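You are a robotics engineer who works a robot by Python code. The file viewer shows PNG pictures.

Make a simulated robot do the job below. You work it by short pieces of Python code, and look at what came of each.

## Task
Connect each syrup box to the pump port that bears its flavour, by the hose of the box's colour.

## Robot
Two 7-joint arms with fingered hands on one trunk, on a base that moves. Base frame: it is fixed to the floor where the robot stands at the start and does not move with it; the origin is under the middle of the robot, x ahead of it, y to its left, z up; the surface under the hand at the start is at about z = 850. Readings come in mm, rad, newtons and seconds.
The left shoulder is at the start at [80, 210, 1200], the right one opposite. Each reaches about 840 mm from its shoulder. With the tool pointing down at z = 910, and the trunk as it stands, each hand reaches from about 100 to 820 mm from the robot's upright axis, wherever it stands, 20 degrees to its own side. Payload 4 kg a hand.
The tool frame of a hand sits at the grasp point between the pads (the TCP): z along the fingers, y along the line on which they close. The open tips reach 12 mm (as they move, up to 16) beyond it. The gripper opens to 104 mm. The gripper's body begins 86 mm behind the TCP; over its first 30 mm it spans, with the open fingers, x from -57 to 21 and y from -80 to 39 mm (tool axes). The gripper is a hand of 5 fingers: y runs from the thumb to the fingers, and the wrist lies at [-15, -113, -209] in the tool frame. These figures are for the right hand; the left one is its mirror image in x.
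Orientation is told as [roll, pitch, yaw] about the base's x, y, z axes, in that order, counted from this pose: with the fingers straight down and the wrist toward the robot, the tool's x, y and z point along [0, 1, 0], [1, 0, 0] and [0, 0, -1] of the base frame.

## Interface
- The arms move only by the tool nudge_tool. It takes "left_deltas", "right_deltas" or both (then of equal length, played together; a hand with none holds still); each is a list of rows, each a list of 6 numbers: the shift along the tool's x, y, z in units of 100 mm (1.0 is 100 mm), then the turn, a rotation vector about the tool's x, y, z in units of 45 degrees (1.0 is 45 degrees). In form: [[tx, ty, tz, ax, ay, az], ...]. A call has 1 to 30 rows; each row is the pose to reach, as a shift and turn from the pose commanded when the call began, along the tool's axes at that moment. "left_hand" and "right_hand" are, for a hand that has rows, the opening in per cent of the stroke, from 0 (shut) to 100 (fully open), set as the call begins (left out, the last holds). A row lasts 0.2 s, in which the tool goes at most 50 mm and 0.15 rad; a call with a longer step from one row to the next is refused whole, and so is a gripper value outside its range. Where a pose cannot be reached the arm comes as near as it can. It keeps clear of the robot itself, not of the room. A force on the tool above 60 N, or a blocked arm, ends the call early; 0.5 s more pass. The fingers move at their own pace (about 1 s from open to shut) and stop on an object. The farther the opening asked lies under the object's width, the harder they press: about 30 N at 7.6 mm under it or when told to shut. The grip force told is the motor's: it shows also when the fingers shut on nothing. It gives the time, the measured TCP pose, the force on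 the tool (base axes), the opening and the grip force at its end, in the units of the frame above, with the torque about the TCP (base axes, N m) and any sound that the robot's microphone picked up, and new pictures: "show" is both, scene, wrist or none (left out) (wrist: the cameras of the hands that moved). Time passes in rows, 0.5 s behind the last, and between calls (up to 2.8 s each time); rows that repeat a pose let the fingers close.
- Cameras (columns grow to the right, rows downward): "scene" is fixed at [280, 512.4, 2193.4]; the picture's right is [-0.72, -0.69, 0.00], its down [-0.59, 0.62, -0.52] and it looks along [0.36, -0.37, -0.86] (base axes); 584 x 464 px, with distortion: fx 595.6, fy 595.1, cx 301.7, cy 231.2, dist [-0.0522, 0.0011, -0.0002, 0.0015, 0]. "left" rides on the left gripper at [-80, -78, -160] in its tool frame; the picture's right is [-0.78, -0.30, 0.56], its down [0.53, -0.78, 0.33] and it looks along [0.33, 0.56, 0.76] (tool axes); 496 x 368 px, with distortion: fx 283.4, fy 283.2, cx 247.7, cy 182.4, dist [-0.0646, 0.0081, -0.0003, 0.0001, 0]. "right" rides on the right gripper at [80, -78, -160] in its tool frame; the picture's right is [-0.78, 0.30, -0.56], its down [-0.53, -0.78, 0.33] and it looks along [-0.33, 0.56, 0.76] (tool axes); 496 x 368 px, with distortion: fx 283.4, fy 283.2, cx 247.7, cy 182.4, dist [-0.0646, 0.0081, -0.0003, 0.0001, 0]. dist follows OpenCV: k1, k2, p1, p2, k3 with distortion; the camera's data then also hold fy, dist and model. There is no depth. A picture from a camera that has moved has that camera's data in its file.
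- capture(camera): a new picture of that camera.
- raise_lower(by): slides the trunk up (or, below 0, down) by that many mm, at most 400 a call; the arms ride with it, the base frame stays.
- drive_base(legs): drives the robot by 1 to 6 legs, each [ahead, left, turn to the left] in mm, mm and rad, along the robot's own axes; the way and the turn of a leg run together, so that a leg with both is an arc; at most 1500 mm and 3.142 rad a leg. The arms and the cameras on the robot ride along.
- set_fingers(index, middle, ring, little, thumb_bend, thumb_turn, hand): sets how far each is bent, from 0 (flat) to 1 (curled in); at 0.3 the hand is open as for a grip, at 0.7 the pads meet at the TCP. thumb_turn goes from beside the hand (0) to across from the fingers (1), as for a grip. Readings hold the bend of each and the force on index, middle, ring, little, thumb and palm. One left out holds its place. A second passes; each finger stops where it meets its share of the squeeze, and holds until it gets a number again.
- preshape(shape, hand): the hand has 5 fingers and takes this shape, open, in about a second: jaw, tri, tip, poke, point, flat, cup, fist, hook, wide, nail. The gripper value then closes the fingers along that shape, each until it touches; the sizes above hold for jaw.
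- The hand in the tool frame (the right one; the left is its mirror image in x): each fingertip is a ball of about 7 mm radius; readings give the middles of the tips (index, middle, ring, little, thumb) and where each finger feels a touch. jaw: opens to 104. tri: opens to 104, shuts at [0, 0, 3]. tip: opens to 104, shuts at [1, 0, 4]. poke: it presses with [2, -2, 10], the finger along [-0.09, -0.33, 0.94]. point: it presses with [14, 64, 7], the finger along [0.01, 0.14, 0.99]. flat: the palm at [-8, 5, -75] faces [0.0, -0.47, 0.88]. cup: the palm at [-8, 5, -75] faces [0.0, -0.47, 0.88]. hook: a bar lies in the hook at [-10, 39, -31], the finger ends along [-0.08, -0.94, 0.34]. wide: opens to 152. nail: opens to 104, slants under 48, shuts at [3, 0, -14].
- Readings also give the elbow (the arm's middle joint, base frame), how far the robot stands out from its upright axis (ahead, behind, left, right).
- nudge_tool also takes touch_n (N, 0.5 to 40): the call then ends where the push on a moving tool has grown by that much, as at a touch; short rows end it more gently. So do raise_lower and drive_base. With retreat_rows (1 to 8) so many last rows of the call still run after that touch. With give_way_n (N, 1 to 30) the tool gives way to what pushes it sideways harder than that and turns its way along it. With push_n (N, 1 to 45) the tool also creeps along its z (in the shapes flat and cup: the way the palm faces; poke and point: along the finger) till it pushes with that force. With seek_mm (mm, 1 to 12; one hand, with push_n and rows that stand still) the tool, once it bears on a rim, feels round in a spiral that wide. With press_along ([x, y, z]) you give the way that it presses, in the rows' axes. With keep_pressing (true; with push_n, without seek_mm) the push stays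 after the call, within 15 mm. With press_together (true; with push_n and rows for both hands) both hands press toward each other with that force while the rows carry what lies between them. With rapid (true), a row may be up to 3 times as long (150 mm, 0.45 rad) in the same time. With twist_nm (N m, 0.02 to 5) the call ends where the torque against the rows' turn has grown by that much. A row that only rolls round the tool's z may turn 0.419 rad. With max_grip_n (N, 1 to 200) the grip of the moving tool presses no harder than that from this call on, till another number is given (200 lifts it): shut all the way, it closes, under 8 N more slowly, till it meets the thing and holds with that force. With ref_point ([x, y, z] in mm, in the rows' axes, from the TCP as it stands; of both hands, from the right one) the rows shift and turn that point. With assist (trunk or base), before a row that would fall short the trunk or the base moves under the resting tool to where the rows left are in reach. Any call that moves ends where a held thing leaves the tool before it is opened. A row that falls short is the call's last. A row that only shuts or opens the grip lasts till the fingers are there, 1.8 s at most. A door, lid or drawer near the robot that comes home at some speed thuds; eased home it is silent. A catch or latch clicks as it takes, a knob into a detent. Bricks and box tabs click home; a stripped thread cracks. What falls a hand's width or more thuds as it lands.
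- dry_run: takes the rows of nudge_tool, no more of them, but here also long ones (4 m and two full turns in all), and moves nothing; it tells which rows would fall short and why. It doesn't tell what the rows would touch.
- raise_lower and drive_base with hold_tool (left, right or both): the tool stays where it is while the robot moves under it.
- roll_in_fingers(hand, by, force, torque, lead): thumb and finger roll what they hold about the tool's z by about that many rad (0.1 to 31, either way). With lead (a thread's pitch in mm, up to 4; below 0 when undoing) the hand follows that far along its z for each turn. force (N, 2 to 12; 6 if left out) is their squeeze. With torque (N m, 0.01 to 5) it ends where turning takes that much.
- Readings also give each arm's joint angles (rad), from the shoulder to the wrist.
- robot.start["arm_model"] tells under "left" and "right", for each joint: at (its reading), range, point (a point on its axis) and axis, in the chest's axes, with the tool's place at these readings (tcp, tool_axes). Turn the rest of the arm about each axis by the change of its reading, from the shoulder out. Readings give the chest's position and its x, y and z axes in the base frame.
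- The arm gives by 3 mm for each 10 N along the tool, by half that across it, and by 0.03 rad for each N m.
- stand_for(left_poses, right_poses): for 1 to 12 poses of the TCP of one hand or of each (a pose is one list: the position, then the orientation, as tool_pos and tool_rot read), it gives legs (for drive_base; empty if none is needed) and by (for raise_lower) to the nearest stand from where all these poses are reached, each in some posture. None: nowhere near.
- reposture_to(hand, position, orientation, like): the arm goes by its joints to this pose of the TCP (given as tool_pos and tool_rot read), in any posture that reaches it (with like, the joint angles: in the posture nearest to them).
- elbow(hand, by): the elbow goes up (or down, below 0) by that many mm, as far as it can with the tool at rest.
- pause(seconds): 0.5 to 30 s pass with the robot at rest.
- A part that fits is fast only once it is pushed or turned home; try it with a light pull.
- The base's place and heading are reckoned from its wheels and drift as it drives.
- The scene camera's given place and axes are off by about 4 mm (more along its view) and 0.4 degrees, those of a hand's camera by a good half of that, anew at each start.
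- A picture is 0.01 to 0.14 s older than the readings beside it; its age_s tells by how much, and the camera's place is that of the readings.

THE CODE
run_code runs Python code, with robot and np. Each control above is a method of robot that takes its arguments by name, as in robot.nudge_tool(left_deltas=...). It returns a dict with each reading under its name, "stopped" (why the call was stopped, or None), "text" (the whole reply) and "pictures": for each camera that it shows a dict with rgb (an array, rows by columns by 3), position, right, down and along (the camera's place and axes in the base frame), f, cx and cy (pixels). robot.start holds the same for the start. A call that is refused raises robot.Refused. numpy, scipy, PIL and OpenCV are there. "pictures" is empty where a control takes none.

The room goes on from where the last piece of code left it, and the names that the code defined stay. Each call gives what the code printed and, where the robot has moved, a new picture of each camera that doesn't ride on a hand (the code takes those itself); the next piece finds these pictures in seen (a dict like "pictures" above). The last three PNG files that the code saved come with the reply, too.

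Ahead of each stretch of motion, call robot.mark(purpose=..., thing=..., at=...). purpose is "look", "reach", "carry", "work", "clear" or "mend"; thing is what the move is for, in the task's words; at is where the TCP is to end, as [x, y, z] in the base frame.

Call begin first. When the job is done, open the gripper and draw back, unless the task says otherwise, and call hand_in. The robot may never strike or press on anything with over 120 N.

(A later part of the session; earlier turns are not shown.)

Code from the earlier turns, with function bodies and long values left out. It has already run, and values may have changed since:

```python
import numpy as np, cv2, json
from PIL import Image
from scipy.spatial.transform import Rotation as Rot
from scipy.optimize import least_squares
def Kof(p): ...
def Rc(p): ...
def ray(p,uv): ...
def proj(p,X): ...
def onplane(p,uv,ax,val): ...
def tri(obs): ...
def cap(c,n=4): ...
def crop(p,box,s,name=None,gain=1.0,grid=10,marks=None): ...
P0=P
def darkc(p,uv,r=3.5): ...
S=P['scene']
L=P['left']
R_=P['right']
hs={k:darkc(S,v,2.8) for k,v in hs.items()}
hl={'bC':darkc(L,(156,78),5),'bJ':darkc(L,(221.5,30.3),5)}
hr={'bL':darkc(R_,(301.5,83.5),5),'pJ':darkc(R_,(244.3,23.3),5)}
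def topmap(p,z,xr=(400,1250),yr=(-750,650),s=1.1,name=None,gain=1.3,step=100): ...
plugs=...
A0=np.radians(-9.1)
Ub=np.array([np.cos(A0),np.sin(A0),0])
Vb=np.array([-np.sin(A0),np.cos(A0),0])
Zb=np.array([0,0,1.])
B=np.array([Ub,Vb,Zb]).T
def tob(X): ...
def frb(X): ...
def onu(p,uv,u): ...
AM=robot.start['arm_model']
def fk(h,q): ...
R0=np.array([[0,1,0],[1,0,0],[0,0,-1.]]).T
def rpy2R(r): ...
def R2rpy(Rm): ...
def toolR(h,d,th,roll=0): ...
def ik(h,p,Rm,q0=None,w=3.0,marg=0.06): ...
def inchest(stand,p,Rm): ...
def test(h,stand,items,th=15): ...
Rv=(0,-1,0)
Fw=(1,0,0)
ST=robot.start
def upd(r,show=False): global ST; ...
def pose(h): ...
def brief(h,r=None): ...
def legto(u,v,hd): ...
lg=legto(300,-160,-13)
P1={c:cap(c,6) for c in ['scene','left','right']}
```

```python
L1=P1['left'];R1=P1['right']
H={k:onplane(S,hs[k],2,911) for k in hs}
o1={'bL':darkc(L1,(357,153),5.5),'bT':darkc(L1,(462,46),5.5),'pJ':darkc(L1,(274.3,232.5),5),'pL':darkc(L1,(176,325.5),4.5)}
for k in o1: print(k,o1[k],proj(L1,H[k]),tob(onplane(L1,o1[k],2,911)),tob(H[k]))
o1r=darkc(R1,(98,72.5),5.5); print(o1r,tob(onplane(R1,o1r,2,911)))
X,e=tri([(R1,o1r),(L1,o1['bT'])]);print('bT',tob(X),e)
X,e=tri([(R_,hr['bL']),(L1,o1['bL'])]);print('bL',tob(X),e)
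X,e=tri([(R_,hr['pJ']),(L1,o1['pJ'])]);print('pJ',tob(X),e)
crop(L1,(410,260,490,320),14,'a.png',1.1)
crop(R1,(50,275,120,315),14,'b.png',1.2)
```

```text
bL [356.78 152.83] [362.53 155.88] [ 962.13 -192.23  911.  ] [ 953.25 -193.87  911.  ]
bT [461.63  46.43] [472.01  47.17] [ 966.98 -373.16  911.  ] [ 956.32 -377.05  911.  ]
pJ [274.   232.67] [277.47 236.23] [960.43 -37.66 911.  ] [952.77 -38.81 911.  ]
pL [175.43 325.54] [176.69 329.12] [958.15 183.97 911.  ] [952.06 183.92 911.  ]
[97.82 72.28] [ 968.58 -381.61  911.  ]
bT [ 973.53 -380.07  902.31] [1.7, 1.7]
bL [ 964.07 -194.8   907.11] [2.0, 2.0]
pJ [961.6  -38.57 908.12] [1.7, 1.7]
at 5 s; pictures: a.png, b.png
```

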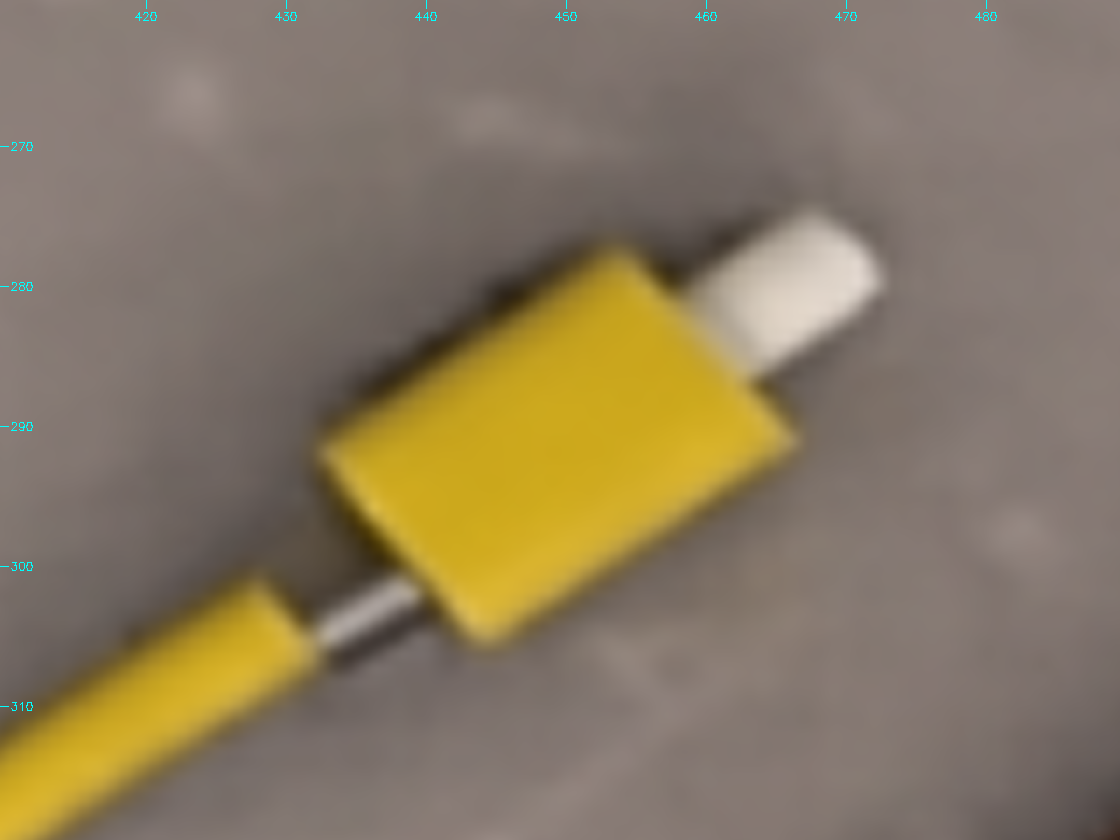

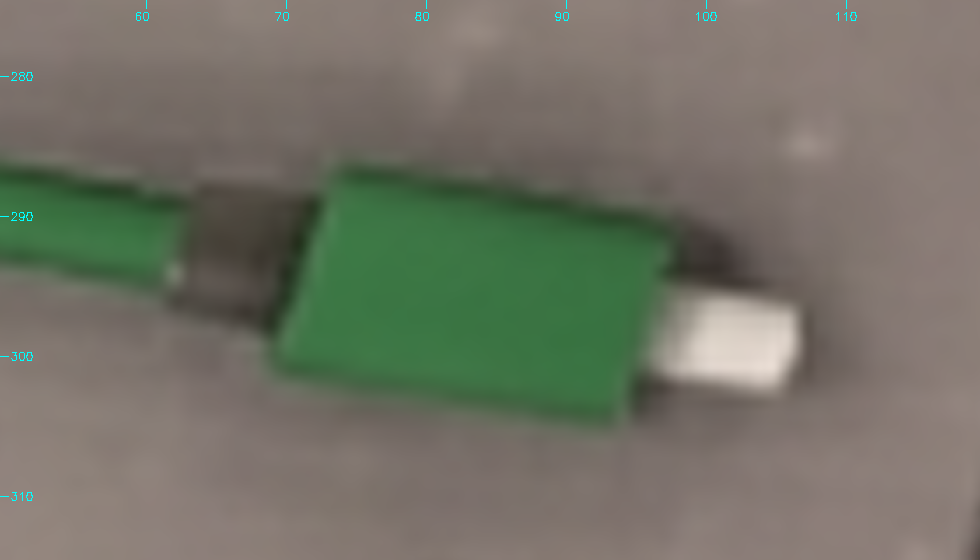

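```python
VIEWS=[]; HOBS=[]; MATCH=[]
CAL={'scene':np.zeros(6),'left':np.zeros(6),'right':np.zeros(6),'drift':{0:np.zeros(3)},'zt':860.,'H':{k:H[k].copy() for k in H}}
STAND=1; CAL['drift'][1]=np.zeros(3); SC={0:np.zeros(2),1:np.array(ST['robot x, y, heading'][:2])}
def Tst(k,cal=None):
    cal=cal or CAL; d=cal['drift'][k]; Rz=Rot.from_euler('z',d[2]/1000).as_matrix(); c=np.r_[SC[k],0]
    return Rz,c+np.r_[d[:2],0]-Rz@c      # world = Rz@odom + t
def cor(v,cal=None):
    cal=cal or CAL; p=dict(v['p']); c=cal[v['cam']]; Rr=v['R']
    pos=np.array(p['position'])+Rr@c[:3]; Rr=Rr@Rot.from_rotvec(c[3:]/1000).as_matrix()
    if v['cam']!='scene':
        Rz,t=Tst(v['stand'],cal); pos=Rz@pos+t; Rr=Rz@Rr
    p['position']=pos;p['right'],p['down'],p['along']=Rr.T; return p
def addview(p,cam,stand):
    v=dict(p=p,cam=cam,stand=stand,R=Rc(p),i=len(VIEWS),tool=(pose(cam) if cam!='scene' else None)); VIEWS.append(v); return v
def fproj(p,W):
    Rr=np.array([p['right'],p['down'],p['along']]).T
    Xc=(W-p['position'])@Rr; x=Xc[...,0]/Xc[...,2];y=Xc[...,1]/Xc[...,2]; r2=x*x+y*y; k=p['dist']; rad=1+k[0]*r2+k[1]*r2*r2
    u=p['f']*(x*rad+2*k[2]*x*y+k[3]*(r2+2*x*x))+p['cx']; v=p['fy']*(y*rad+k[2]*(r2+2*y*y)+2*k[3]*x*y)+p['cy']
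    bad=(Xc[...,2]<=0)|(r2>2.5); return np.stack([np.where(bad,-100,u),np.where(bad,-100,v)],-1)
def fray(p,uv):
    uv=np.array(uv,float).reshape(-1,1,2)
    n=cv2.undistortPointsIter(uv,Kof(p),np.array(p['dist'],float),None,None,(3,30,1e-9)).reshape(-1,2); return np.c_[n,np.ones(len(n))]
GU,GV=np.meshgrid(np.arange(530,950,1.),np.arange(-505,645,1.),indexing='ij')
def tabmap(v):
    p=cor(v); W=np.stack([GU,GV,np.full_like(GU,CAL['zt'])],-1)@B.T; uv=fproj(p,W).astype(np.float32)
    im=cv2.remap(np.asarray(p['rgb'],np.float32),uv[...,0],uv[...,1],cv2.INTER_CUBIC)
    g=im.mean(2); sat=(im.max(2)-im.min(2))/(im.max(2)+1); hh,ww=p['rgb'].shape[:2]
    ok=(uv[...,0]>3)&(uv[...,0]<ww-4)&(uv[...,1]>3)&(uv[...,1]<hh-4)&(sat<0.2)&(g>75)&(g<215)&(im[...,0]>im[...,2]+1)
    ok=cv2.erode(ok.astype(np.uint8),np.ones((11,11)))>0
    f=ok.astype(np.float32); gb=lambda a,s:cv2.GaussianBlur(a,(0,0),s)
    hp=(gb(g*f,1.3)/(gb(f,1.3)+1e-3)/(gb(g*f,5)/(gb(f,5)+1e-3)+1)-1+0.008)*f
    return np.clip(hp,-0.05,0.1).astype(np.float32),ok,p
def matchv(va,vb,rs=14,w=22,stp=32,thr=0.6):
    a,oa,pa=tabmap(va);b,ob,pb=tabmap(vb); A_=[];B_=[]
    for i in range(w+rs,a.shape[0]-w-rs,stp):
        for j in range(w+rs,a.shape[1]-w-rs,stp):
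            if (oa[i-w:i+w+1,j-w:j+w+1]&ob[i-w:i+w+1,j-w:j+w+1]).mean()<0.6: continue
            m=cv2.matchTemplate(b[i-w-rs:i+w+rs+1,j-w-rs:j+w+rs+1],a[i-w:i+w+1,j-w:j+w+1],cv2.TM_CCOEFF_NORMED)
            y,x=np.unravel_index(m.argmax(),m.shape)
            if m[y,x]<thr or min(y,x)==0 or max(y,x)==2*rs: continue
            dy=y-rs+0.5*(m[y-1,x]-m[y+1,x])/(m[y-1,x]-2*m[y,x]+m[y+1,x]); dx=x-rs+0.5*(m[y,x-1]-m[y,x+1])/(m[y,x-1]-2*m[y,x]+m[y,x+1])
            A_.append(fproj(pa,frb([GU[i,j],GV[i,j],CAL['zt']])));B_.append(fproj(pb,frb([GU[i,j]+dy,GV[i,j]+dx,CAL['zt']])))
    if len(A_)>=3: return (va['i'],vb['i'],fray(pa,A_),fray(pb,B_))
def ba(verbose=True):
    ks=[k for k in sorted(CAL['drift']) if k>0]; hk=list(CAL['H']); nv=len(VIEWS)
    def unpack(x):
        c={'scene':x[0:6],'left':x[6:12],'right':x[12:18],'zt':x[18],'drift':{0:np.zeros(3)}}; n=19
        for k in ks: c['drift'][k]=x[n:n+3];n+=3
        c['H']={}
        for k in hk: c['H'][k]=x[n:n+3];n+=3
        return c
    x0=np.r_[CAL['scene'],CAL['left'],CAL['right'],CAL['zt'],np.concatenate([CAL['drift'][k] for k in ks]),np.concatenate([CAL['H'][k] for k in hk])]
    def res(x,parts=False):
        c=unpack(x); ps=[cor(v,c) for v in VIEWS]; out=[];rm=[];rh=[]
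        def hit(p,n):
            d=n@np.array([p['right'],p['down'],p['along']]); return (p['position']+d*((c['zt']-p['position'][2])/d[:,2])[:,None])[:,:2]
        for ia,ib,na,nb in MATCH:
            e=hit(ps[ia],na)-hit(ps[ib],nb); rm.append(e)
            sg=0.7 if 'scene' in (VIEWS[ia]['cam'],VIEWS[ib]['cam']) else 0.45
            out.append(e.ravel()/sg/max(1,np.sqrt(len(e)/10)))
        for iv,k,uv in HOBS:
            e=fproj(ps[iv],c['H'][k])-uv; rh.append(e); out.append(e/0.3)
        out+= [c['scene']/[3,3,6,5,5,5],c['left']/[2,2,2.5,3,3,3],c['right']/[2,2,2.5,3,3,3]]
        for k in ks: out.append((c['drift'][k]-c['drift'][k-1])/[8,8,12])
        zs=np.array([c['H'][k][2] for k in hk]); out.append((zs[:4]-zs[:4].mean())/0.7); out.append((zs[4:]-zs[4:].mean())/0.2)
        pp=np.array([c['H'][k] for k in hk[4:]]); out.append((pp[0]-2*pp[1]+pp[2])/0.2); out.append((pp[1]-2*pp[2]+pp[3])/0.2)
        for f in EXTRA: out.append(np.atleast_1d(f(c)))
        return (rm,rh) if parts else np.concatenate(out)
    s=least_squares(res,x0,loss='soft_l1',f_scale=1.5); CAL.update(unpack(s.x))
    if verbose:
        rm,rh=res(s.x,True); sd=unpack(np.sqrt(np.diag(np.linalg.pinv(s.jac.T@s.jac))))
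        print('match',[(m[0],m[1],len(e),round(float(np.median(np.linalg.norm(e,axis=1))),2)) for m,e in zip(MATCH,rm)][-14:])
        print('holes',[(o[0],o[1],round(float(np.linalg.norm(e)),2)) for o,e in zip(HOBS,rh)][-16:])
        for k in ['scene','left','right','zt']: print(k,CAL[k],'+-',sd[k])
        print('drift',CAL['drift'][ks[-1]]); print({k:tob(v).round(1).tolist() for k,v in CAL['H'].items()})
EXTRA=[]
vS=addview(S,'scene',0);vL=addview(L,'left',0);vR=addview(R_,'right',0);vL1=addview(L1,'left',1);vR1=addview(R1,'right',1)
HOBS+=[(0,k,hs[k]) for k in hs]+[(1,k,hl[k]) for k in hl]+[(2,k,hr[k]) for k in hr]+[(3,k,o1[k]) for k in o1]+[(4,'bT',o1r)]
ba()
for it in range(2):
    MATCH[:]=[m for m in [matchv(VIEWS[a],VIEWS[b],rs=10 if it==0 else 4) for a in range(5) for b in range(a+1,5)] if m]
    ba()
```

```text
match []
holes [(0, 'bJ', 0.14), (0, 'bL', 0.11), (0, 'bT', 0.1), (0, 'pL', 0.05), (0, 'pC', 0.09), (0, 'pT', 0.02), (0, 'pJ', 0.08), (1, 'bC', 0.13), (1, 'bJ', 0.1), (2, 'bL', 0.07), (2, 'pJ', 0.11), (3, 'bL', 0.05), (3, 'bT', 0.07), (3, 'pJ', 0.02), (3, 'pL', 0.01), (4, 'bT', 0.07)]
scene [-0.36 -0.18 -1.65  1.42 -2.32 -2.33] +- [2.84 2.8  5.54 2.15 2.25 3.43]
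left [ 0.27 -1.52  0.22  0.75  2.51 -1.37] +- [1.69 1.84 2.05 2.61 2.67 2.39]
right [-1.18  0.73 -0.99 -0.49 -1.49  0.12] +- [1.86 1.75 2.11 2.79 2.88 2.58]
zt 941.9928754295382 +- 1.0641353809311244e-13
drift [-2.88  3.51 -5.43]
{'bC': [974.2, 523.2, 906.5], 'bJ': [958.8, 340.7, 906.1], 'bL': [961.8, -195.8, 906.3], 'bT': [966.0, -379.8, 906.1], 'pL': [959.2, 184.6, 906.4], 'pC': [959.7, 110.0, 906.4], 'pT': [960.1, 35.4, 906.4], 'pJ': [960.6, -39.2, 906.4]}
match []
holes [(0, 'bJ', 0.14), (0, 'bL', 0.11), (0, 'bT', 0.1), (0, 'pL', 0.05), (0, 'pC', 0.09), (0, 'pT', 0.02), (0, 'pJ', 0.08), (1, 'bC', 0.13), (1, 'bJ', 0.1), (2, 'bL', 0.07), (2, 'pJ', 0.11), (3, 'bL', 0.05), (3, 'bT', 0.07), (3, 'pJ', 0.02), (3, 'pL', 0.01), (4, 'bT', 0.07)]
scene [-0.36 -0.18 -1.65  1.42 -2.32 -2.33] +- [2.84 2.8  5.54 2.15 2.25 3.43]
left [ 0.27 -1.52  0.22  0.75  2.51 -1.37] +- [1.69 1.84 2.05 2.61 2.67 2.39]
right [-1.18  0.73 -0.99 -0.49 -1.49  0.12] +- [1.86 1.75 2.11 2.79 2.88 2.58]
zt 941.9928754295382 +- 9.383841968316447e-13
drift [-2.88  3.51 -5.43]
{'bC': [974.2, 523.2, 906.5], 'bJ': [958.8, 340.7, 906.1], 'bL': [961.8, -195.8, 906.3], 'bT': [966.0, -379.8, 906.1], 'pL': [959.2, 184.6, 906.4], 'pC': [959.7, 110.0, 906.4], 'pT': [960.1, 35.4, 906.4], 'pJ': [960.6, -39.2, 906.4]}
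match []
holes [(0, 'bJ', 0.14), (0, 'bL', 0.11), (0, 'bT', 0.1), (0, 'pL', 0.05), (0, 'pC', 0.09), (0, 'pT', 0.02), (0, 'pJ', 0.08), (1, 'bC', 0.13), (1, 'bJ', 0.1), (2, 'bL', 0.07), (2, 'pJ', 0.11), (3, 'bL', 0.05), (3, 'bT', 0.07), (3, 'pJ', 0.02), (3, 'pL', 0.01), (4, 'bT', 0.07)]
scene [-0.36 -0.18 -1.65  1.42 -2.32 -2.33] +- [2.84 2.8  5.54 2.15 2.25 3.43]
left [ 0.27 -1.52  0.22  0.75  2.51 -1.37] +- [1.69 1.84 2.05 2.61 2.67 2.39]
right [-1.18  0.73 -0.99 -0.49 -1.49  0.12] +- [1.86 1.75 2.11 2.79 2.88 2.58]
zt 941.9928754295382 +- 4.3824723518092074e-13
drift [-2.88  3.51 -5.43]
{'bC': [974.2, 523.2, 906.5], 'bJ': [958.8, 340.7, 906.1], 'bL': [961.8, -195.8, 906.3], 'bT': [966.0, -379.8, 906.1], 'pL': [959.2, 184.6, 906.4], 'pC': [959.7, 110.0, 906.4], 'pT': [960.1, 35.4, 906.4], 'pJ': [960.6, -39.2, 906.4]}
at 5 s; pictures: none, as the robot has not moved
```

```python
EXTRA=[lambda c:(c['zt']-856)/10]
CAL['zt']=857.
for it in range(2):
    MATCH[:]=[m for m in [matchv(VIEWS[a],VIEWS[b],rs=10 if it==0 else 4) for a in range(5) for b in range(a+1,5)] if m]
    ba()
```

```text
match [(0, 1, 80, 0.31), (0, 2, 85, 0.38), (0, 3, 44, 0.26), (0, 4, 34, 0.25), (1, 2, 8, 0.13), (2, 3, 32, 0.12)]
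holes [(0, 'bJ', 0.02), (0, 'bL', 0.04), (0, 'bT', 0.17), (0, 'pL', 0.09), (0, 'pC', 0.07), (0, 'pT', 0.03), (0, 'pJ', 0.07), (1, 'bC', 0.03), (1, 'bJ', 0.01), (2, 'bL', 0.09), (2, 'pJ', 0.02), (3, 'bL', 0.03), (3, 'bT', 0.08), (3, 'pJ', 0.06), (3, 'pL', 0.04), (4, 'bT', 0.04)]
scene [ 0.24 -1.27  0.97  0.3  -0.85 -7.13] +- [2.42 2.42 4.47 1.59 1.75 2.11]
left [-0.42 -1.72  0.37 -1.88  7.1  -1.93] +- [1.5  1.72 1.72 1.77 1.63 1.76]
right [-1.77  1.25 -1.03 -2.42 -0.46  0.42] +- [1.77 1.69 1.8  1.91 1.52 1.87]
zt 856.0525614688745 +- 2.391546983131163
drift [-3.4   0.38 -1.68]
{'bC': [969.7, 520.8, 905.7], 'bJ': [954.9, 339.3, 905.6], 'bL': [960.8, -196.8, 905.7], 'bT': [965.9, -381.1, 905.5], 'pL': [956.2, 183.0, 906.0], 'pC': [957.0, 108.5, 906.0], 'pT': [957.8, 34.1, 906.0], 'pJ': [958.7, -40.4, 906.1]}
match [(0, 1, 76, 0.35), (0, 2, 80, 0.33), (0, 3, 39, 0.28), (0, 4, 34, 0.26), (1, 2, 5, 0.13), (2, 3, 27, 0.12), (2, 4, 3, 0.21)]
holes [(0, 'bJ', 0.01), (0, 'bL', 0.03), (0, 'bT', 0.18), (0, 'pL', 0.08), (0, 'pC', 0.09), (0, 'pT', 0.04), (0, 'pJ', 0.07), (1, 'bC', 0.03), (1, 'bJ', 0.01), (2, 'bL', 0.06), (2, 'pJ', 0.04), (3, 'bL', 0.02), (3, 'bT', 0.09), (3, 'pJ', 0.07), (3, 'pL', 0.02), (4, 'bT', 0.04)]
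scene [ 0.25 -1.17  0.45  0.24 -0.88 -6.81] +- [2.39 2.35 4.41 1.47 1.71 2.09]
left [-0.41 -1.69  0.53 -2.05  7.08 -1.5 ] +- [1.48 1.67 1.73 1.78 1.62 1.74]
right [-1.61  1.26 -1.06 -2.88 -1.04  0.19] +- [1.73 1.65 1.78 1.54 1.18 1.8 ]
zt 855.6323287464774 +- 2.389322766950991
drift [-3.5   0.16 -1.69]
{'bC': [970.0, 521.0, 905.3], 'bJ': [955.1, 339.4, 905.3], 'bL': [960.8, -196.9, 905.3], 'bT': [965.8, -381.2, 905.1], 'pL': [956.3, 183.0, 905.7], 'pC': [957.1, 108.5, 905.7], 'pT': [957.9, 34.1, 905.7], 'pJ': [958.7, -40.4, 905.7]}
at 5 s; pictures: none, as the robot has not moved
```

```python
from scipy.spatial import ConvexHull
from scipy.ndimage import map_coordinates
PD=dict(L=28.,W=18.,Hh=15.,r=3.,pl=14.,pr=4.)
def bodypts(D):
    a=np.linspace(0,np.pi/2,5); q=[]
    for sy in(-1,1):
        for sz in(-1,1):
            for t in a:
                for x in(0,-D['L']): q.append([x,sy*(D['W']/2-D['r']+D['r']*np.cos(t)),sz*(D['Hh']/2-D['r']+D['r']*np.sin(t))])
    return np.array(q)
def cylpts(x0,x1,r):
    a=np.linspace(0,2*np.pi,24,endpoint=False); return np.array([[x,r*np.cos(t),r*np.sin(t)] for x in(x0,x1) for t in a])
def hull(p,pts,O,Rp):
    uv=fproj(p,pts@Rp.T+O); return uv[ConvexHull(uv).vertices]
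def sdist(hl_,q):
    a=hl_;b=np.roll(hl_,-1,0);e=b-a; l2=(e**2).sum(1)+1e-12
    w=q[:,None]-a[None]; t=np.clip((w*e).sum(2)/l2,0,1); d=np.linalg.norm(w-t[...,None]*e,axis=2).min(1)
    inside=((e[None,:,0]*w[...,1]-e[None,:,1]*w[...,0])>=0).all(1); return np.where(inside,-d,d)
def samp(hl_,ds=1.0):
    a=hl_;b=np.roll(hl_,-1,0);l=np.linalg.norm(b-a,axis=1);c=np.r_[0,np.cumsum(l)];s=np.arange(0,c[-1],ds);i=np.searchsorted(c,s,'right')-1
    t=(b-a)[i]/l[i,None]; return a[i]+t*(s-c[i])[:,None],np.c_[t[:,1],-t[:,0]]
def feat(p,col):
    im=np.asarray(p['rgb'],float);r,g,b=im[...,0],im[...,1],im[...,2]
    return {'y':(r+g)/2-b,'o':r-b,'b':r-(g+b)/2,'g':g-r,'w':b}[col]
def edges(F,hl_,rg,excl=(),mn=12):
    q,n=samp(hl_); k=np.ones(len(q),bool)
    for e,m in excl: k&=sdist(e,q)>m
    q,n=q[k],n[k]; t=np.arange(-rg-1,rg+1.01,0.25); pts=q[:,None]+n[:,None]*t[None,:,None]
    v=map_coordinates(F,[pts[...,1],pts[...,0]],order=3,mode='nearest'); g=v[:,:-4]-v[:,4:]; tt=t[2:-2]
    j=g.argmax(1); out=[]
    for i,jj in enumerate(j):
        if 0<jj<g.shape[1]-1 and g[i,jj]>mn:
            dd=0.5*(g[i,jj-1]-g[i,jj+1])/(g[i,jj-1]-2*g[i,jj]+g[i,jj+1]); out.append(q[i]+n[i]*(tt[jj]+0.25*dd))
    return np.array(out).reshape(-1,2)
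def plugR(yaw,pitch=0,roll=0): return B@Rot.from_euler('ZYX',[yaw,pitch,roll],degrees=True).as_matrix()
def plugedges(p,col,O,Rp,D,rg):
    hb=hull(p,bodypts(D),O,Rp);hp=hull(p,cylpts(0,D['pl'],D['pr']),O,Rp);hf=hull(p,cylpts(-D['L']-14,-D['L'],5.5),O,Rp)
    return edges(feat(p,col),hb,rg,[(hp,1.5),(hf,1.5)],mn=8 if col=='b' else 12),edges(feat(p,'w'),hp,rg,[(hb,2.0)],mn=15)
def plugres(p,E,O,Rp,D):
    return np.r_[sdist(hull(p,bodypts(D),O,Rp),E[0]),sdist(hull(p,cylpts(0,D['pl'],D['pr']),O,Rp),E[1])]
def showplug(p,O,Rp,D,E=None,s=10,half=(38,30),gain=1.15):
    c=fproj(p,O-8*Rp[:,0]); box=(int(c[0]-half[0]),int(c[1]-half[1]),int(c[0]-half[0])+2*half[0],int(c[1]-half[1])+2*half[1]); o=crop(p,box,s,gain=gain)
    T=lambda q:((q-box[:2])*s+(s-1)/2).round().astype(np.int32)
    for hh in (hull(p,bodypts(D),O,Rp),hull(p,cylpts(0,D['pl'],D['pr']),O,Rp)): cv2.polylines(o,[T(hh)],True,(255,0,255),1)
    if E is not None:
        for q in np.r_[E[0],E[1]]: cv2.circle(o,tuple(int(z) for z in T(q)),1,(0,0,255),-1)
    return o
def initplug(p,tip,rear):
    a=tob(onplane(p,tip,2,CAL['zt']+8));b=tob(onplane(p,rear,2,CAL['zt']+8));d=(a-b)/np.linalg.norm(a-b)
    return np.r_[(a-14*d)[:2],np.degrees(np.arctan2(d[1],d[0]))]
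pc=[cor(v) for v in VIEWS]
PL={'yR':initplug(pc[3],(470.5,277.3),(429.5,304.5)),'gR':initplug(pc[4],(106.3,299.5),(62.5,292)),'gL':initplug(pc[1],(319,131),(355,111.5)),'bR':initplug(pc[2],(267,191),(243.5,169))}
ob=[('yR',3),('yR',2),('gR',4),('gL',1),('bR',2)]
ks=list(PL);dk=list(PD)
def un(x):
    D=dict(zip(dk,x[:6])); return D,{k:x[6+3*i:9+3*i] for i,k in enumerate(ks)}
def OR(q,D): return frb([q[0],q[1],CAL['zt']+D['Hh']/2]),plugR(q[2])
x=np.r_[[PD[k] for k in dk],np.concatenate([PL[k] for k in ks])]
for rg in (3,2,1.5,1.25):
    D,Q=un(x); Es=[plugedges(pc[i],k[0],*OR(Q[k],D),D,rg) for k,i in ob]
    def f(x):
        D,Q=un(x); return np.concatenate([plugres(pc[i],E,*OR(Q[k],D),D) for (k,i),E in zip(ob,Es)])
    s=least_squares(f,x,loss='soft_l1',f_scale=0.25); x=s.x; print(x,np.median(abs(s.fun)))
D,Q=un(x)
ims=[showplug(pc[i],*OR(Q[k],D),D,E,s=8) for (k,i),E in zip(ob,Es)]
Image.fromarray(np.vstack([np.hstack(ims[:3]),np.hstack(ims[3:]+[ims[0]*0])])).save('a.png')
```

```text
[  27.66   17.13   18.82    6.33   13.12    3.59  777.94 -166.71  -94.05  676.61 -480.67  -89.44  669.97  234.72   90.32  730.12 -243.48  -87.52] 0.08490890832874659
[  27.54   17.11   18.88    6.38   13.24    3.57  777.92 -166.63  -94.15  676.61 -480.61  -89.48  669.96  234.74   90.3   730.1  -243.4   -87.75] 0.08267969015725062
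[  27.61   17.11   18.86    6.36   13.21    3.56  777.92 -166.64  -94.15  676.62 -480.58  -89.41  669.95  234.76   90.38  730.09 -243.36  -87.87] 0.08527184161514711
[  27.55   17.11   18.86    6.37   13.21    3.56  777.92 -166.63  -94.15  676.61 -480.62  -89.48  669.95  234.75   90.37  730.08 -243.42  -87.89] 0.08481493383673805
at 5 s; pictures: a.png
```

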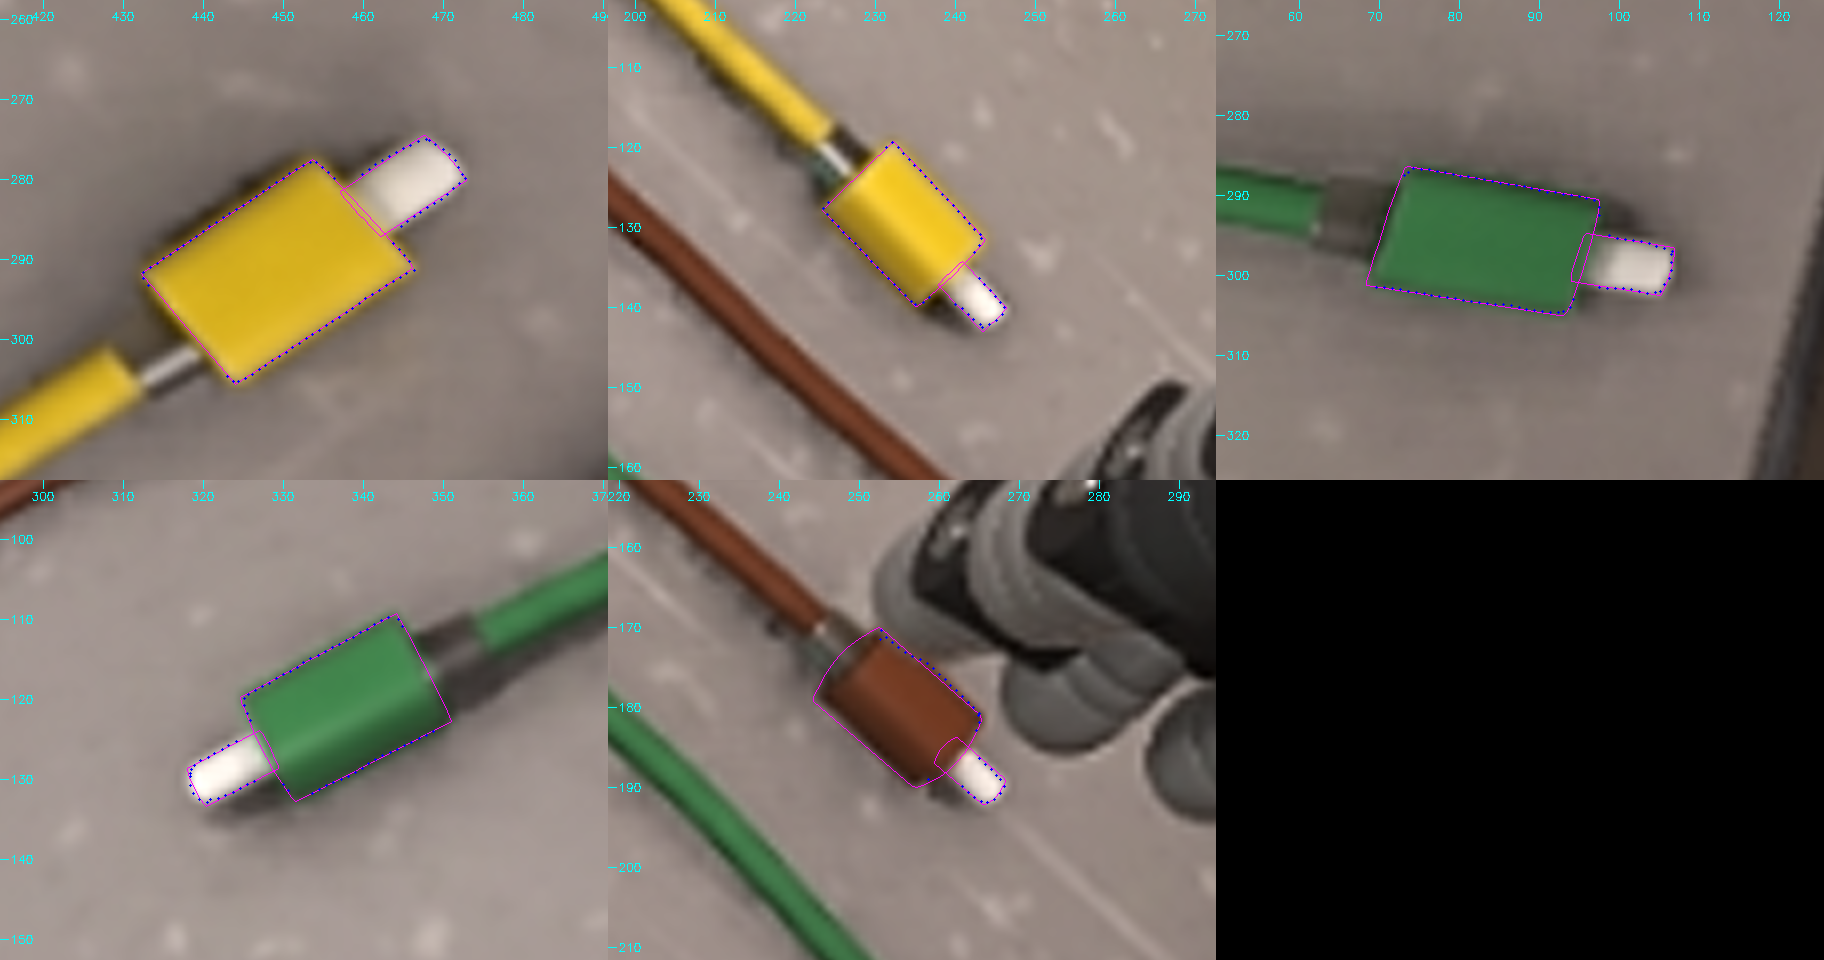

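```python
PD=dict(D); 
def wpose(h):
    p,Rm=pose(h); Rz,t=Tst(STAND); return Rz@p+t,Rz@Rm
def w2o(p): Rz,t=Tst(STAND); return Rz.T@(np.array(p)-t)
def mkrows(h,ctrl,Rend,vmax=42,wmax=0.13,nmin=3,rspan=(0,1),Rmid=None):
    # Bezier path in the world frame from the present pose through control points; eased
    from math import comb
    p0,Ra=wpose(h); C=np.array([p0]+[np.array(c,float) for c in ctrl]); n=len(C)-1
    t=np.linspace(0,1,401); Pp=sum(comb(n,i)*(t**i*(1-t)**(n-i))[:,None]*C[i] for i in range(n+1))
    rv=Rot.from_matrix(Ra.T@Rend).as_rotvec(); a=np.clip((t-rspan[0])/(rspan[1]-rspan[0]),0,1)
    if rspan!=(0,1): a=0.5*a+0.5*a*a*(3-2*a)
    cost=np.r_[0,np.cumsum(np.maximum(np.linalg.norm(np.diff(Pp,axis=0),axis=1)/vmax,np.diff(a)*np.linalg.norm(rv)/wmax)+1e-9)]
    N=max(nmin,int(np.ceil(cost[-1]+2)))
    w=np.minimum(1,np.minimum((np.arange(N)+1)/2.6,(N-np.arange(N))/3.2)); 
    while w.max()/w.sum()*cost[-1]>1.0: N+=1; w=np.minimum(1,np.minimum((np.arange(N)+1)/2.6,(N-np.arange(N))/3.2))
    tt=np.interp(np.cumsum(w)/w.sum()*cost[-1],cost,t); rows=[]
    for x in tt:
        pp=np.array([np.interp(x,t,Pp[:,k]) for k in range(3)]); rows.append(np.r_[Ra.T@(pp-p0)/100,rv*np.interp(x,t,a)/(np.pi/4)].round(5).tolist())
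    return rows
def dry(h,rows):
    r=robot.dry_run(**{h+'_deltas':rows}); print(len(rows),'rows; dry:',r['text'][:400]); return r
def run(h,rows,grip=None,**kw):
    k={h+'_deltas':rows}; 
    if grip is not None: k[h+'_hand']=grip
    r=upd(robot.nudge_tool(**k,**kw)); brief(h,r)
    ex=[l for l in r['text'].split('\n') if not l.startswith(('left_','right_','time','trunk tr','robot x','stands','chest'))]
    if ex: print('   MSG',ex)
    return r
def grasppose(h,q,back=17.5,zg=15.0,th=15):
    d=plugR(q[2])[:,0]; return frb([q[0],q[1],CAL['zt']+zg])-back*d, toolR(h,d,th)
PL=Q
g,Rg=grasppose('left',PL['yR'])
p0,_=wpose('left')
rows=mkrows('left',[g+[0,0,130],g+[0,0,40]],Rg); dry('left',rows)
robot.mark(purpose='reach',thing='right plug of the yellow hose',at=w2o(g).round().tolist())
run('left',rows,grip=34)
print('err',wpose('left')[0]-g)
v=addview(cap('left',5),'left',STAND); crop(v['p'],(0,0,496,368),3,'a.png',1.1,grid=50)
```

```text
8 rows; dry: every row is in reach
left fingertips at the last pose, as now bent (base frame): [[803.0, -290.0, 910.0], [808.0, -274.0, 904.0], [750.0, -229.0, 957.0], [753.0, -216.0, 960.0], [690.0, -255.0, 908.0]]
left t 7.8 pos [ 747.5 -266.9  912.1] bench [ 780.3  -145.32  912.1 ] rot [-0.263, -0.001, -0.232] F [ 0.47 -0.43  1.1 ] gap 34.3 grip 0.3
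   q [-0.093, 0.066, -0.054, 1.923, 0.024, -1.297, 0.393] elbow [422.07  29.32 966.7 ] ff [0.0, 0.1, 0.0, 0.0, 0.0, 0.1]
   tips [[-9.4, 24.0, 4.3], [8.5, 23.8, 4.5], [24.6, -7.7, -55.2], [36.2, -7.7, -62.3], [-0.2, -25.0, 2.5]]
   MSG ["left joints allow a turn about the tool's z of: [3.84, -1.222]"]
err [-1.89  2.98 41.47]
at 8 s; pictures: scene, a.png
```

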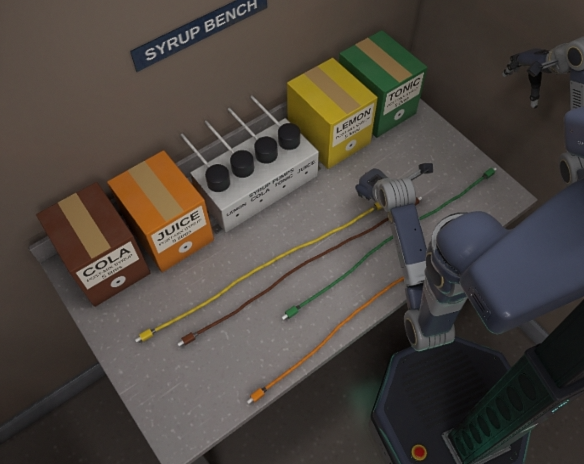

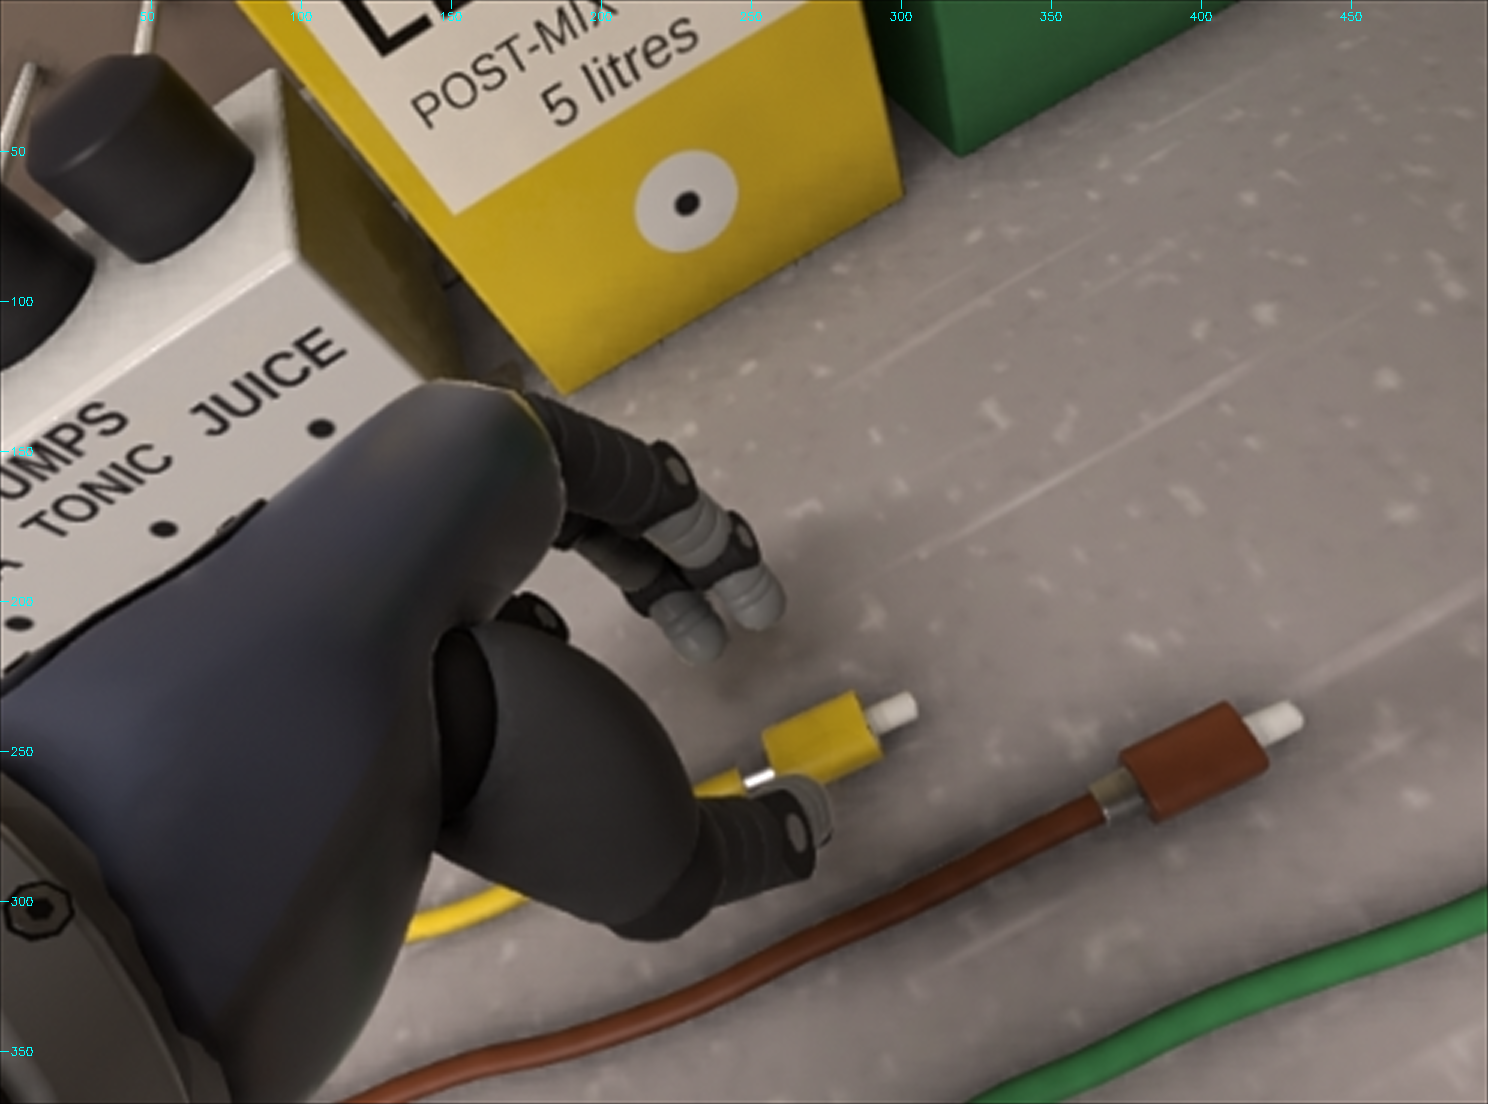

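```python
def cap(c,n=4):
    ims=[]
    for i in range(n):
        r=robot.capture(camera=c); p=r['pictures'][c]; ims.append(p['rgb'].astype(np.float32))
        if 'left_tool_pos' in r: upd(r)
    p=dict(p); p['rgb']=np.mean(ims,0); return p
r=robot.capture(camera='left'); print(list(r.keys())[:8], r['text'][:300]); print(r['pictures']['left']['position'],v['p']['position'])
Rt0=rpy2R(robot.start['left_tool_rot'])
CAMT={}
for h in('left','right'):
    Rt=rpy2R(robot.start[h+'_tool_rot']); CAMT[h]=(Rt.T@(P0[h]['position']-robot.start[h+'_tool_pos']),Rt.T@Rc(P0[h])); print(CAMT[h])
def toolfromcam(p,h):
    Rt=Rc(p)@CAMT[h][1].T; return p['position']-Rt@CAMT[h][0],Rt
print(toolfromcam(v['p'],'left')[0],ST['left_tool_pos'])
def addholes(v,keys):
    p=cor(v)
    for k in keys:
        uv=fproj(p,CAL['H'][k]); rpx=4.3*p['f']/((CAL['H'][k]-p['position'])@p['along'])
        q=darkc(p,uv,rpx*1.25+2); HOBS.append((v['i'],k,q)); print(k,'pred',uv,'seen',q)
def addmatch(v,others,rs=6):
    for o in others:
        m=matchv(VIEWS[o],v,rs=rs)
        if m: MATCH.append(m)
addholes(v,['bL','pJ','pT']); addmatch(v,[0,2,3,4]); ba()
def fitplug(v,col,q0,rgs=(4,2,1.25),show='a.png'):
    p=cor(v); q=np.array(q0,float)
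    for rg in rgs:
        E=plugedges(p,col,*OR(q,PD),PD,rg)
        s=least_squares(lambda q:plugres(p,E,*OR(q,PD),PD),q,loss='cauchy',f_scale=max(0.25,rg/5)); q=s.x
    print('plug',q,'n',len(E[0]),len(E[1]),'res',np.median(abs(s.fun)).round(2))
    if show: Image.fromarray(showplug(p,*OR(q,PD),PD,E,s=9,half=(55,45))).save(show)
    return q
PL['bR']=fitplug(v,'b',PL['bR'],show='b.png'); PL['yR']=fitplug(v,'y',PL['yR'])
tp,Rt=toolfromcam(v['p'],'left'); Rz,t=Tst(STAND); tips=(np.array(ST['left_fingertips'])@Rt.T+tp)@Rz.T+t
p=cor(v); o=crop(p,(200,160,300,300),8,gain=1.3)
for X in tips[[0,1,4]]:
    uv=fproj(p,X); cv2.circle(o,tuple(((uv-[200,160])*8+3.5).astype(int).tolist()),int(8*7*p['f']/((X-p['position'])@p['along'])),(255,0,255),1)
Image.fromarray(o).save('c.png')
```

```text
['stopped', 'text', 'taken', 'pictures'] taken
[ 661.7 -284.9 1086.4] [ 661.7 -284.9 1086.4]
(array([ -80.  ,  -81.12, -159.04]), array([[-0.77,  0.54,  0.33],
       [-0.3 , -0.78,  0.56],
       [ 0.56,  0.33,  0.76]]))
(array([  79.94,  -78.52, -160.82]), array([[-0.78, -0.53, -0.33],
       [ 0.3 , -0.78,  0.56],
       [-0.56,  0.33,  0.76]]))
[ 748.64 -269.02  911.86] [747.5, -266.9, 912.1]
bL pred [228.27  66.73] seen [228.64  67.41]
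pJ pred [105.83 141.53] seen [106.65 142.43]
pT pred [ 53.17 175.05] seen [ 54.13 175.94]
match [(0, 1, 76, 0.42), (0, 2, 80, 0.32), (0, 3, 39, 0.28), (0, 4, 34, 0.27), (1, 2, 5, 0.37), (2, 3, 27, 0.13), (2, 4, 3, 0.29), (0, 5, 37, 0.24), (2, 5, 11, 0.17), (3, 5, 16, 0.14), (4, 5, 12, 0.27)]
holes [(0, 'pL', 0.05), (0, 'pC', 0.16), (0, 'pT', 0.09), (0, 'pJ', 0.13), (1, 'bC', 0.05), (1, 'bJ', 0.01), (2, 'bL', 0.06), (2, 'pJ', 0.09), (3, 'bL', 0.06), (3, 'bT', 0.04), (3, 'pJ', 0.24), (3, 'pL', 0.22), (4, 'bT', 0.05), (5, 'bL', 0.07), (5, 'pJ', 0.15), (5, 'pT', 0.2)]
scene [ 0.45 -1.67 -1.07  0.6  -1.19 -7.04] +- [2.22 2.21 3.74 1.34 1.48 1.96]
left [-0.14 -2.72  0.01 -2.88  6.95 -1.23] +- [1.03 1.36 1.55 1.51 1.21 1.41]
right [-0.26  1.41 -0.37 -2.75 -1.42  0.09] +- [0.82 1.03 1.55 1.31 1.1  1.68]
zt 855.1667583088448 +- 1.5731041689252576
drift [-2.25  0.09 -2.48]
{'bC': [971.5, 521.2, 905.0], 'bJ': [956.6, 339.2, 904.9], 'bL': [962.5, -198.1, 904.9], 'bT': [967.5, -382.8, 904.8], 'pL': [958.2, 182.8, 905.1], 'pC': [958.9, 108.1, 905.0], 'pT': [959.6, 33.4, 905.0], 'pJ': [960.4, -41.2, 905.0]}
plug [ 731.62 -245.4   -92.87] n 92 37 res 0.14
plug [ 779.12 -167.98  -94.35] n 72 36 res 0.22
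at 8 s; pictures: b.png, a.png, c.png
```

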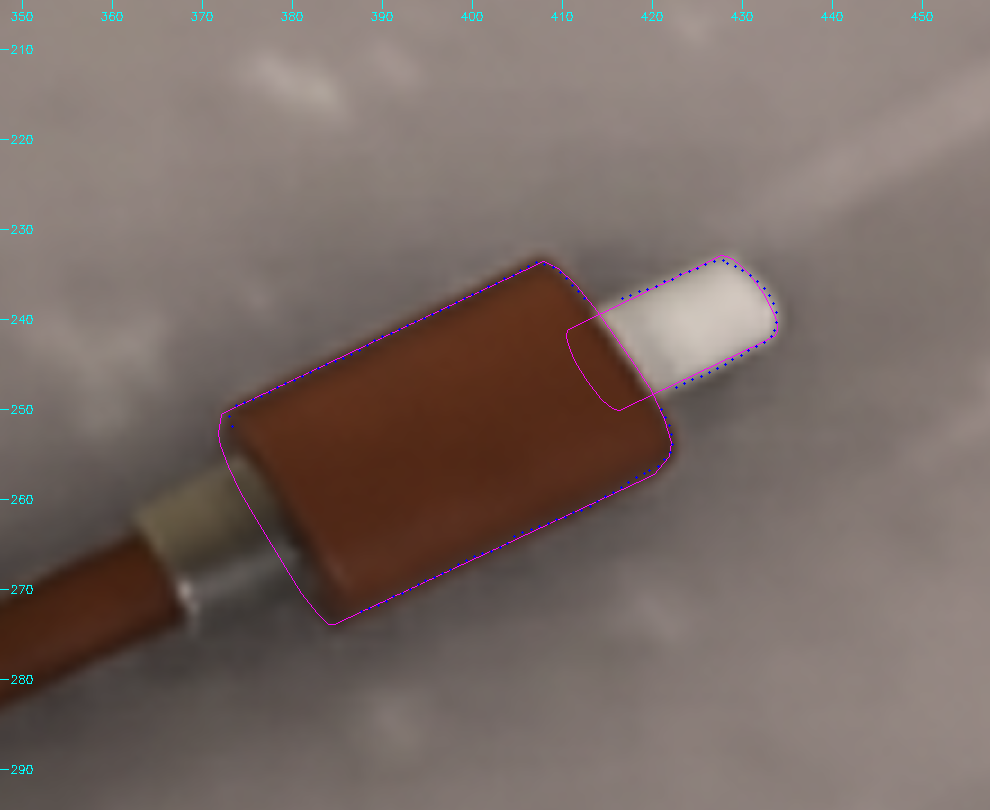

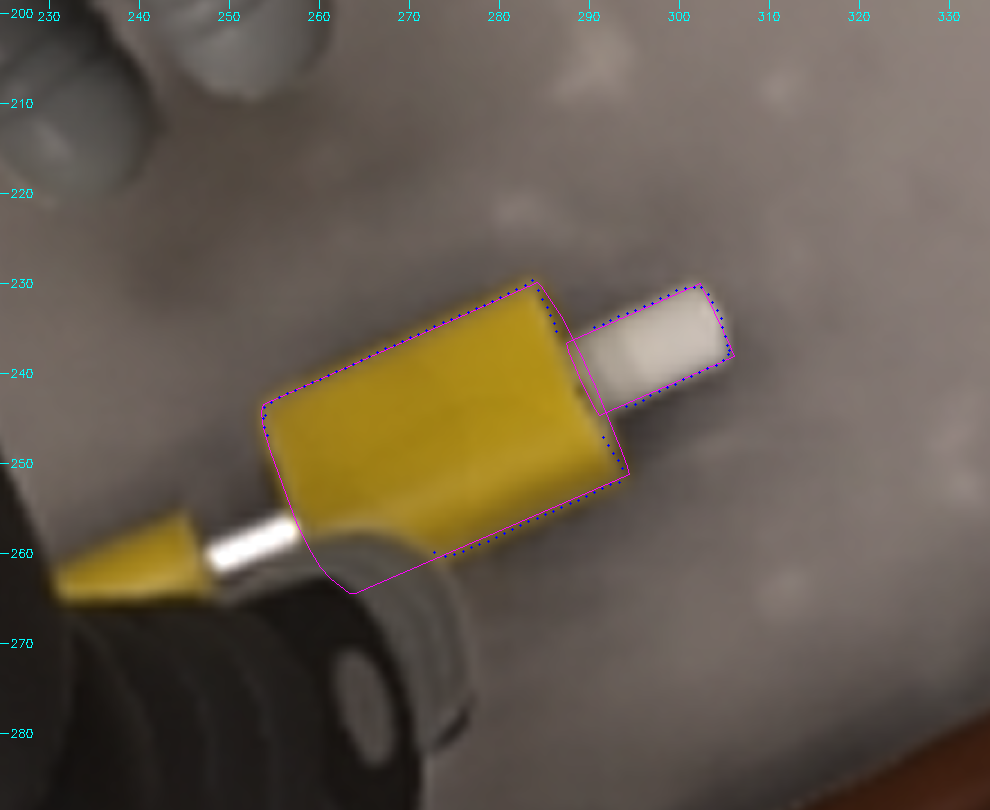

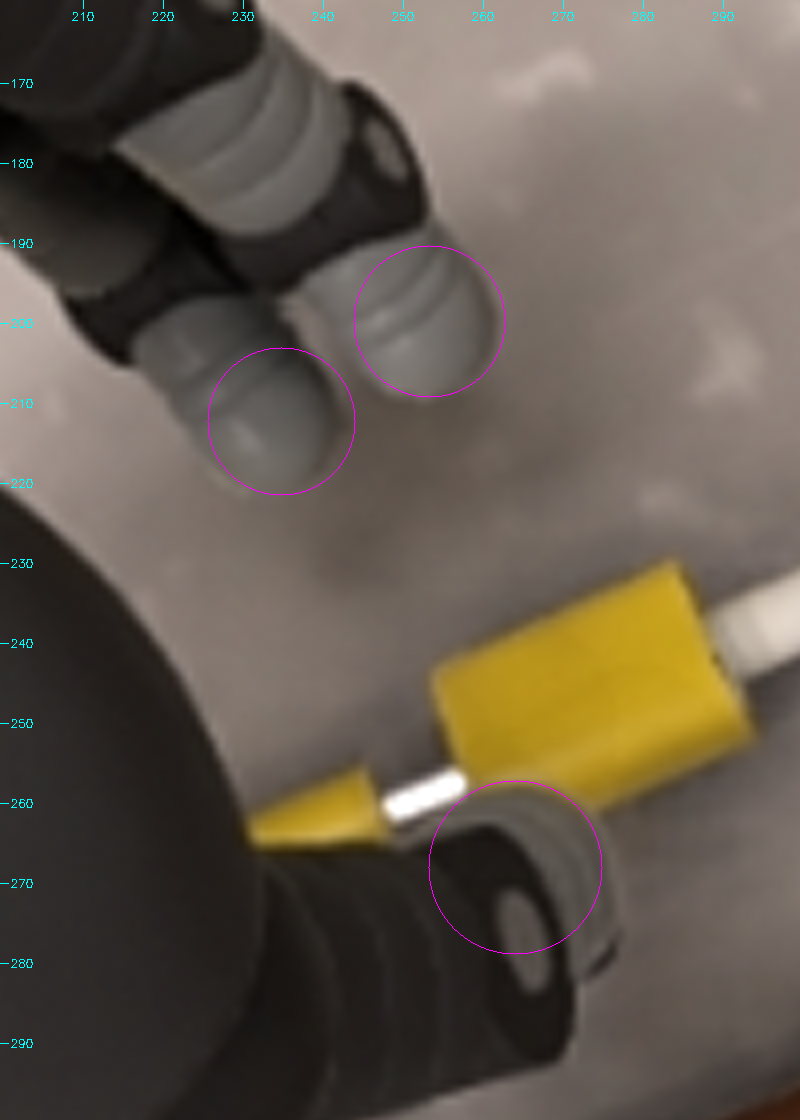

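```python
r=upd(robot.pause(seconds=0.5)); brief('left'); print(r['robot x, y, heading'],r['chest position'])
for h in('left','right'):
    p=robot.capture(camera=h)['pictures'][h]; tp,Rt=pose(h)
    print(h,p['position'],Rt.T@(p['position']-tp),Rot.from_matrix((Rt.T@Rc(p))@CAMT[h][1].T).as_rotvec()*1000)
for vv in VIEWS[3:5]:
    tp,Rt=vv['tool']; print(vv['cam'],Rt.T@(vv['p']['position']-tp),Rot.from_matrix((Rt.T@vv['R'])@CAMT[vv['cam']][1].T).as_rotvec()*1000)
print(robot.start['pictures'].keys())
print(robot.dry_run(left_deltas=[[0,0,0,0,0,0]])['text'])
tp,Rt=pose('left'); print(np.array(ST['left_fingertips'])@Rt.T+tp)
```

```text
left t 8.3 pos [ 747.6 -267.   912.2] bench [ 780.42 -145.4   912.2 ] rot [-0.263, -0.001, -0.232] F [-0.68 -0.21  0.5 ] gap 34.3 grip 0.0
   q [-0.093, 0.068, -0.054, 1.923, 0.024, -1.297, 0.393] elbow [422.07  29.32 966.7 ] ff [0.1, 0.0, 0.1, 0.0, 0.0, 0.0]
   tips [[-9.4, 24.0, 4.3], [8.5, 23.8, 4.5], [24.6, -7.7, -55.2], [36.2, -7.7, -62.3], [-0.2, -25.0, 2.5]]
[268.5, -204.3, -0.391] [271.4, -203.9, 1269.5]
left [ 661.8 -285.  1086.5] [ -81.3   -79.19 -158.7 ] [ 1.82 -2.74 -0.81]
right [ 595.4 -536.1 1277.2] [  79.09  -77.56 -159.89] [ 0.25 -3.16 -0.03]
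left [ -80.05  -80.63 -158.1 ] [-1.45  0.42  1.44]
right [  79.92  -78.76 -160.13] [-1.49 -1.79  1.26]
dict_keys(['scene', 'right', 'left'])
every row is in reach
left fingertips at the last pose, as now bent (base frame): [[770.0, -283.0, 909.0], [774.0, -266.0, 904.0], [750.0, -229.0, 957.0], [752.0, -217.0, 961.0], [724.0, -263.0, 907.0]]
[[ 768.61 -282.44  910.52]
 [ 772.39 -265.62  905.67]
 [ 748.82 -228.13  959.1 ]
 [ 751.82 -215.44  962.94]
 [ 723.08 -262.07  909.81]]
at 8 s; pictures: scene
```

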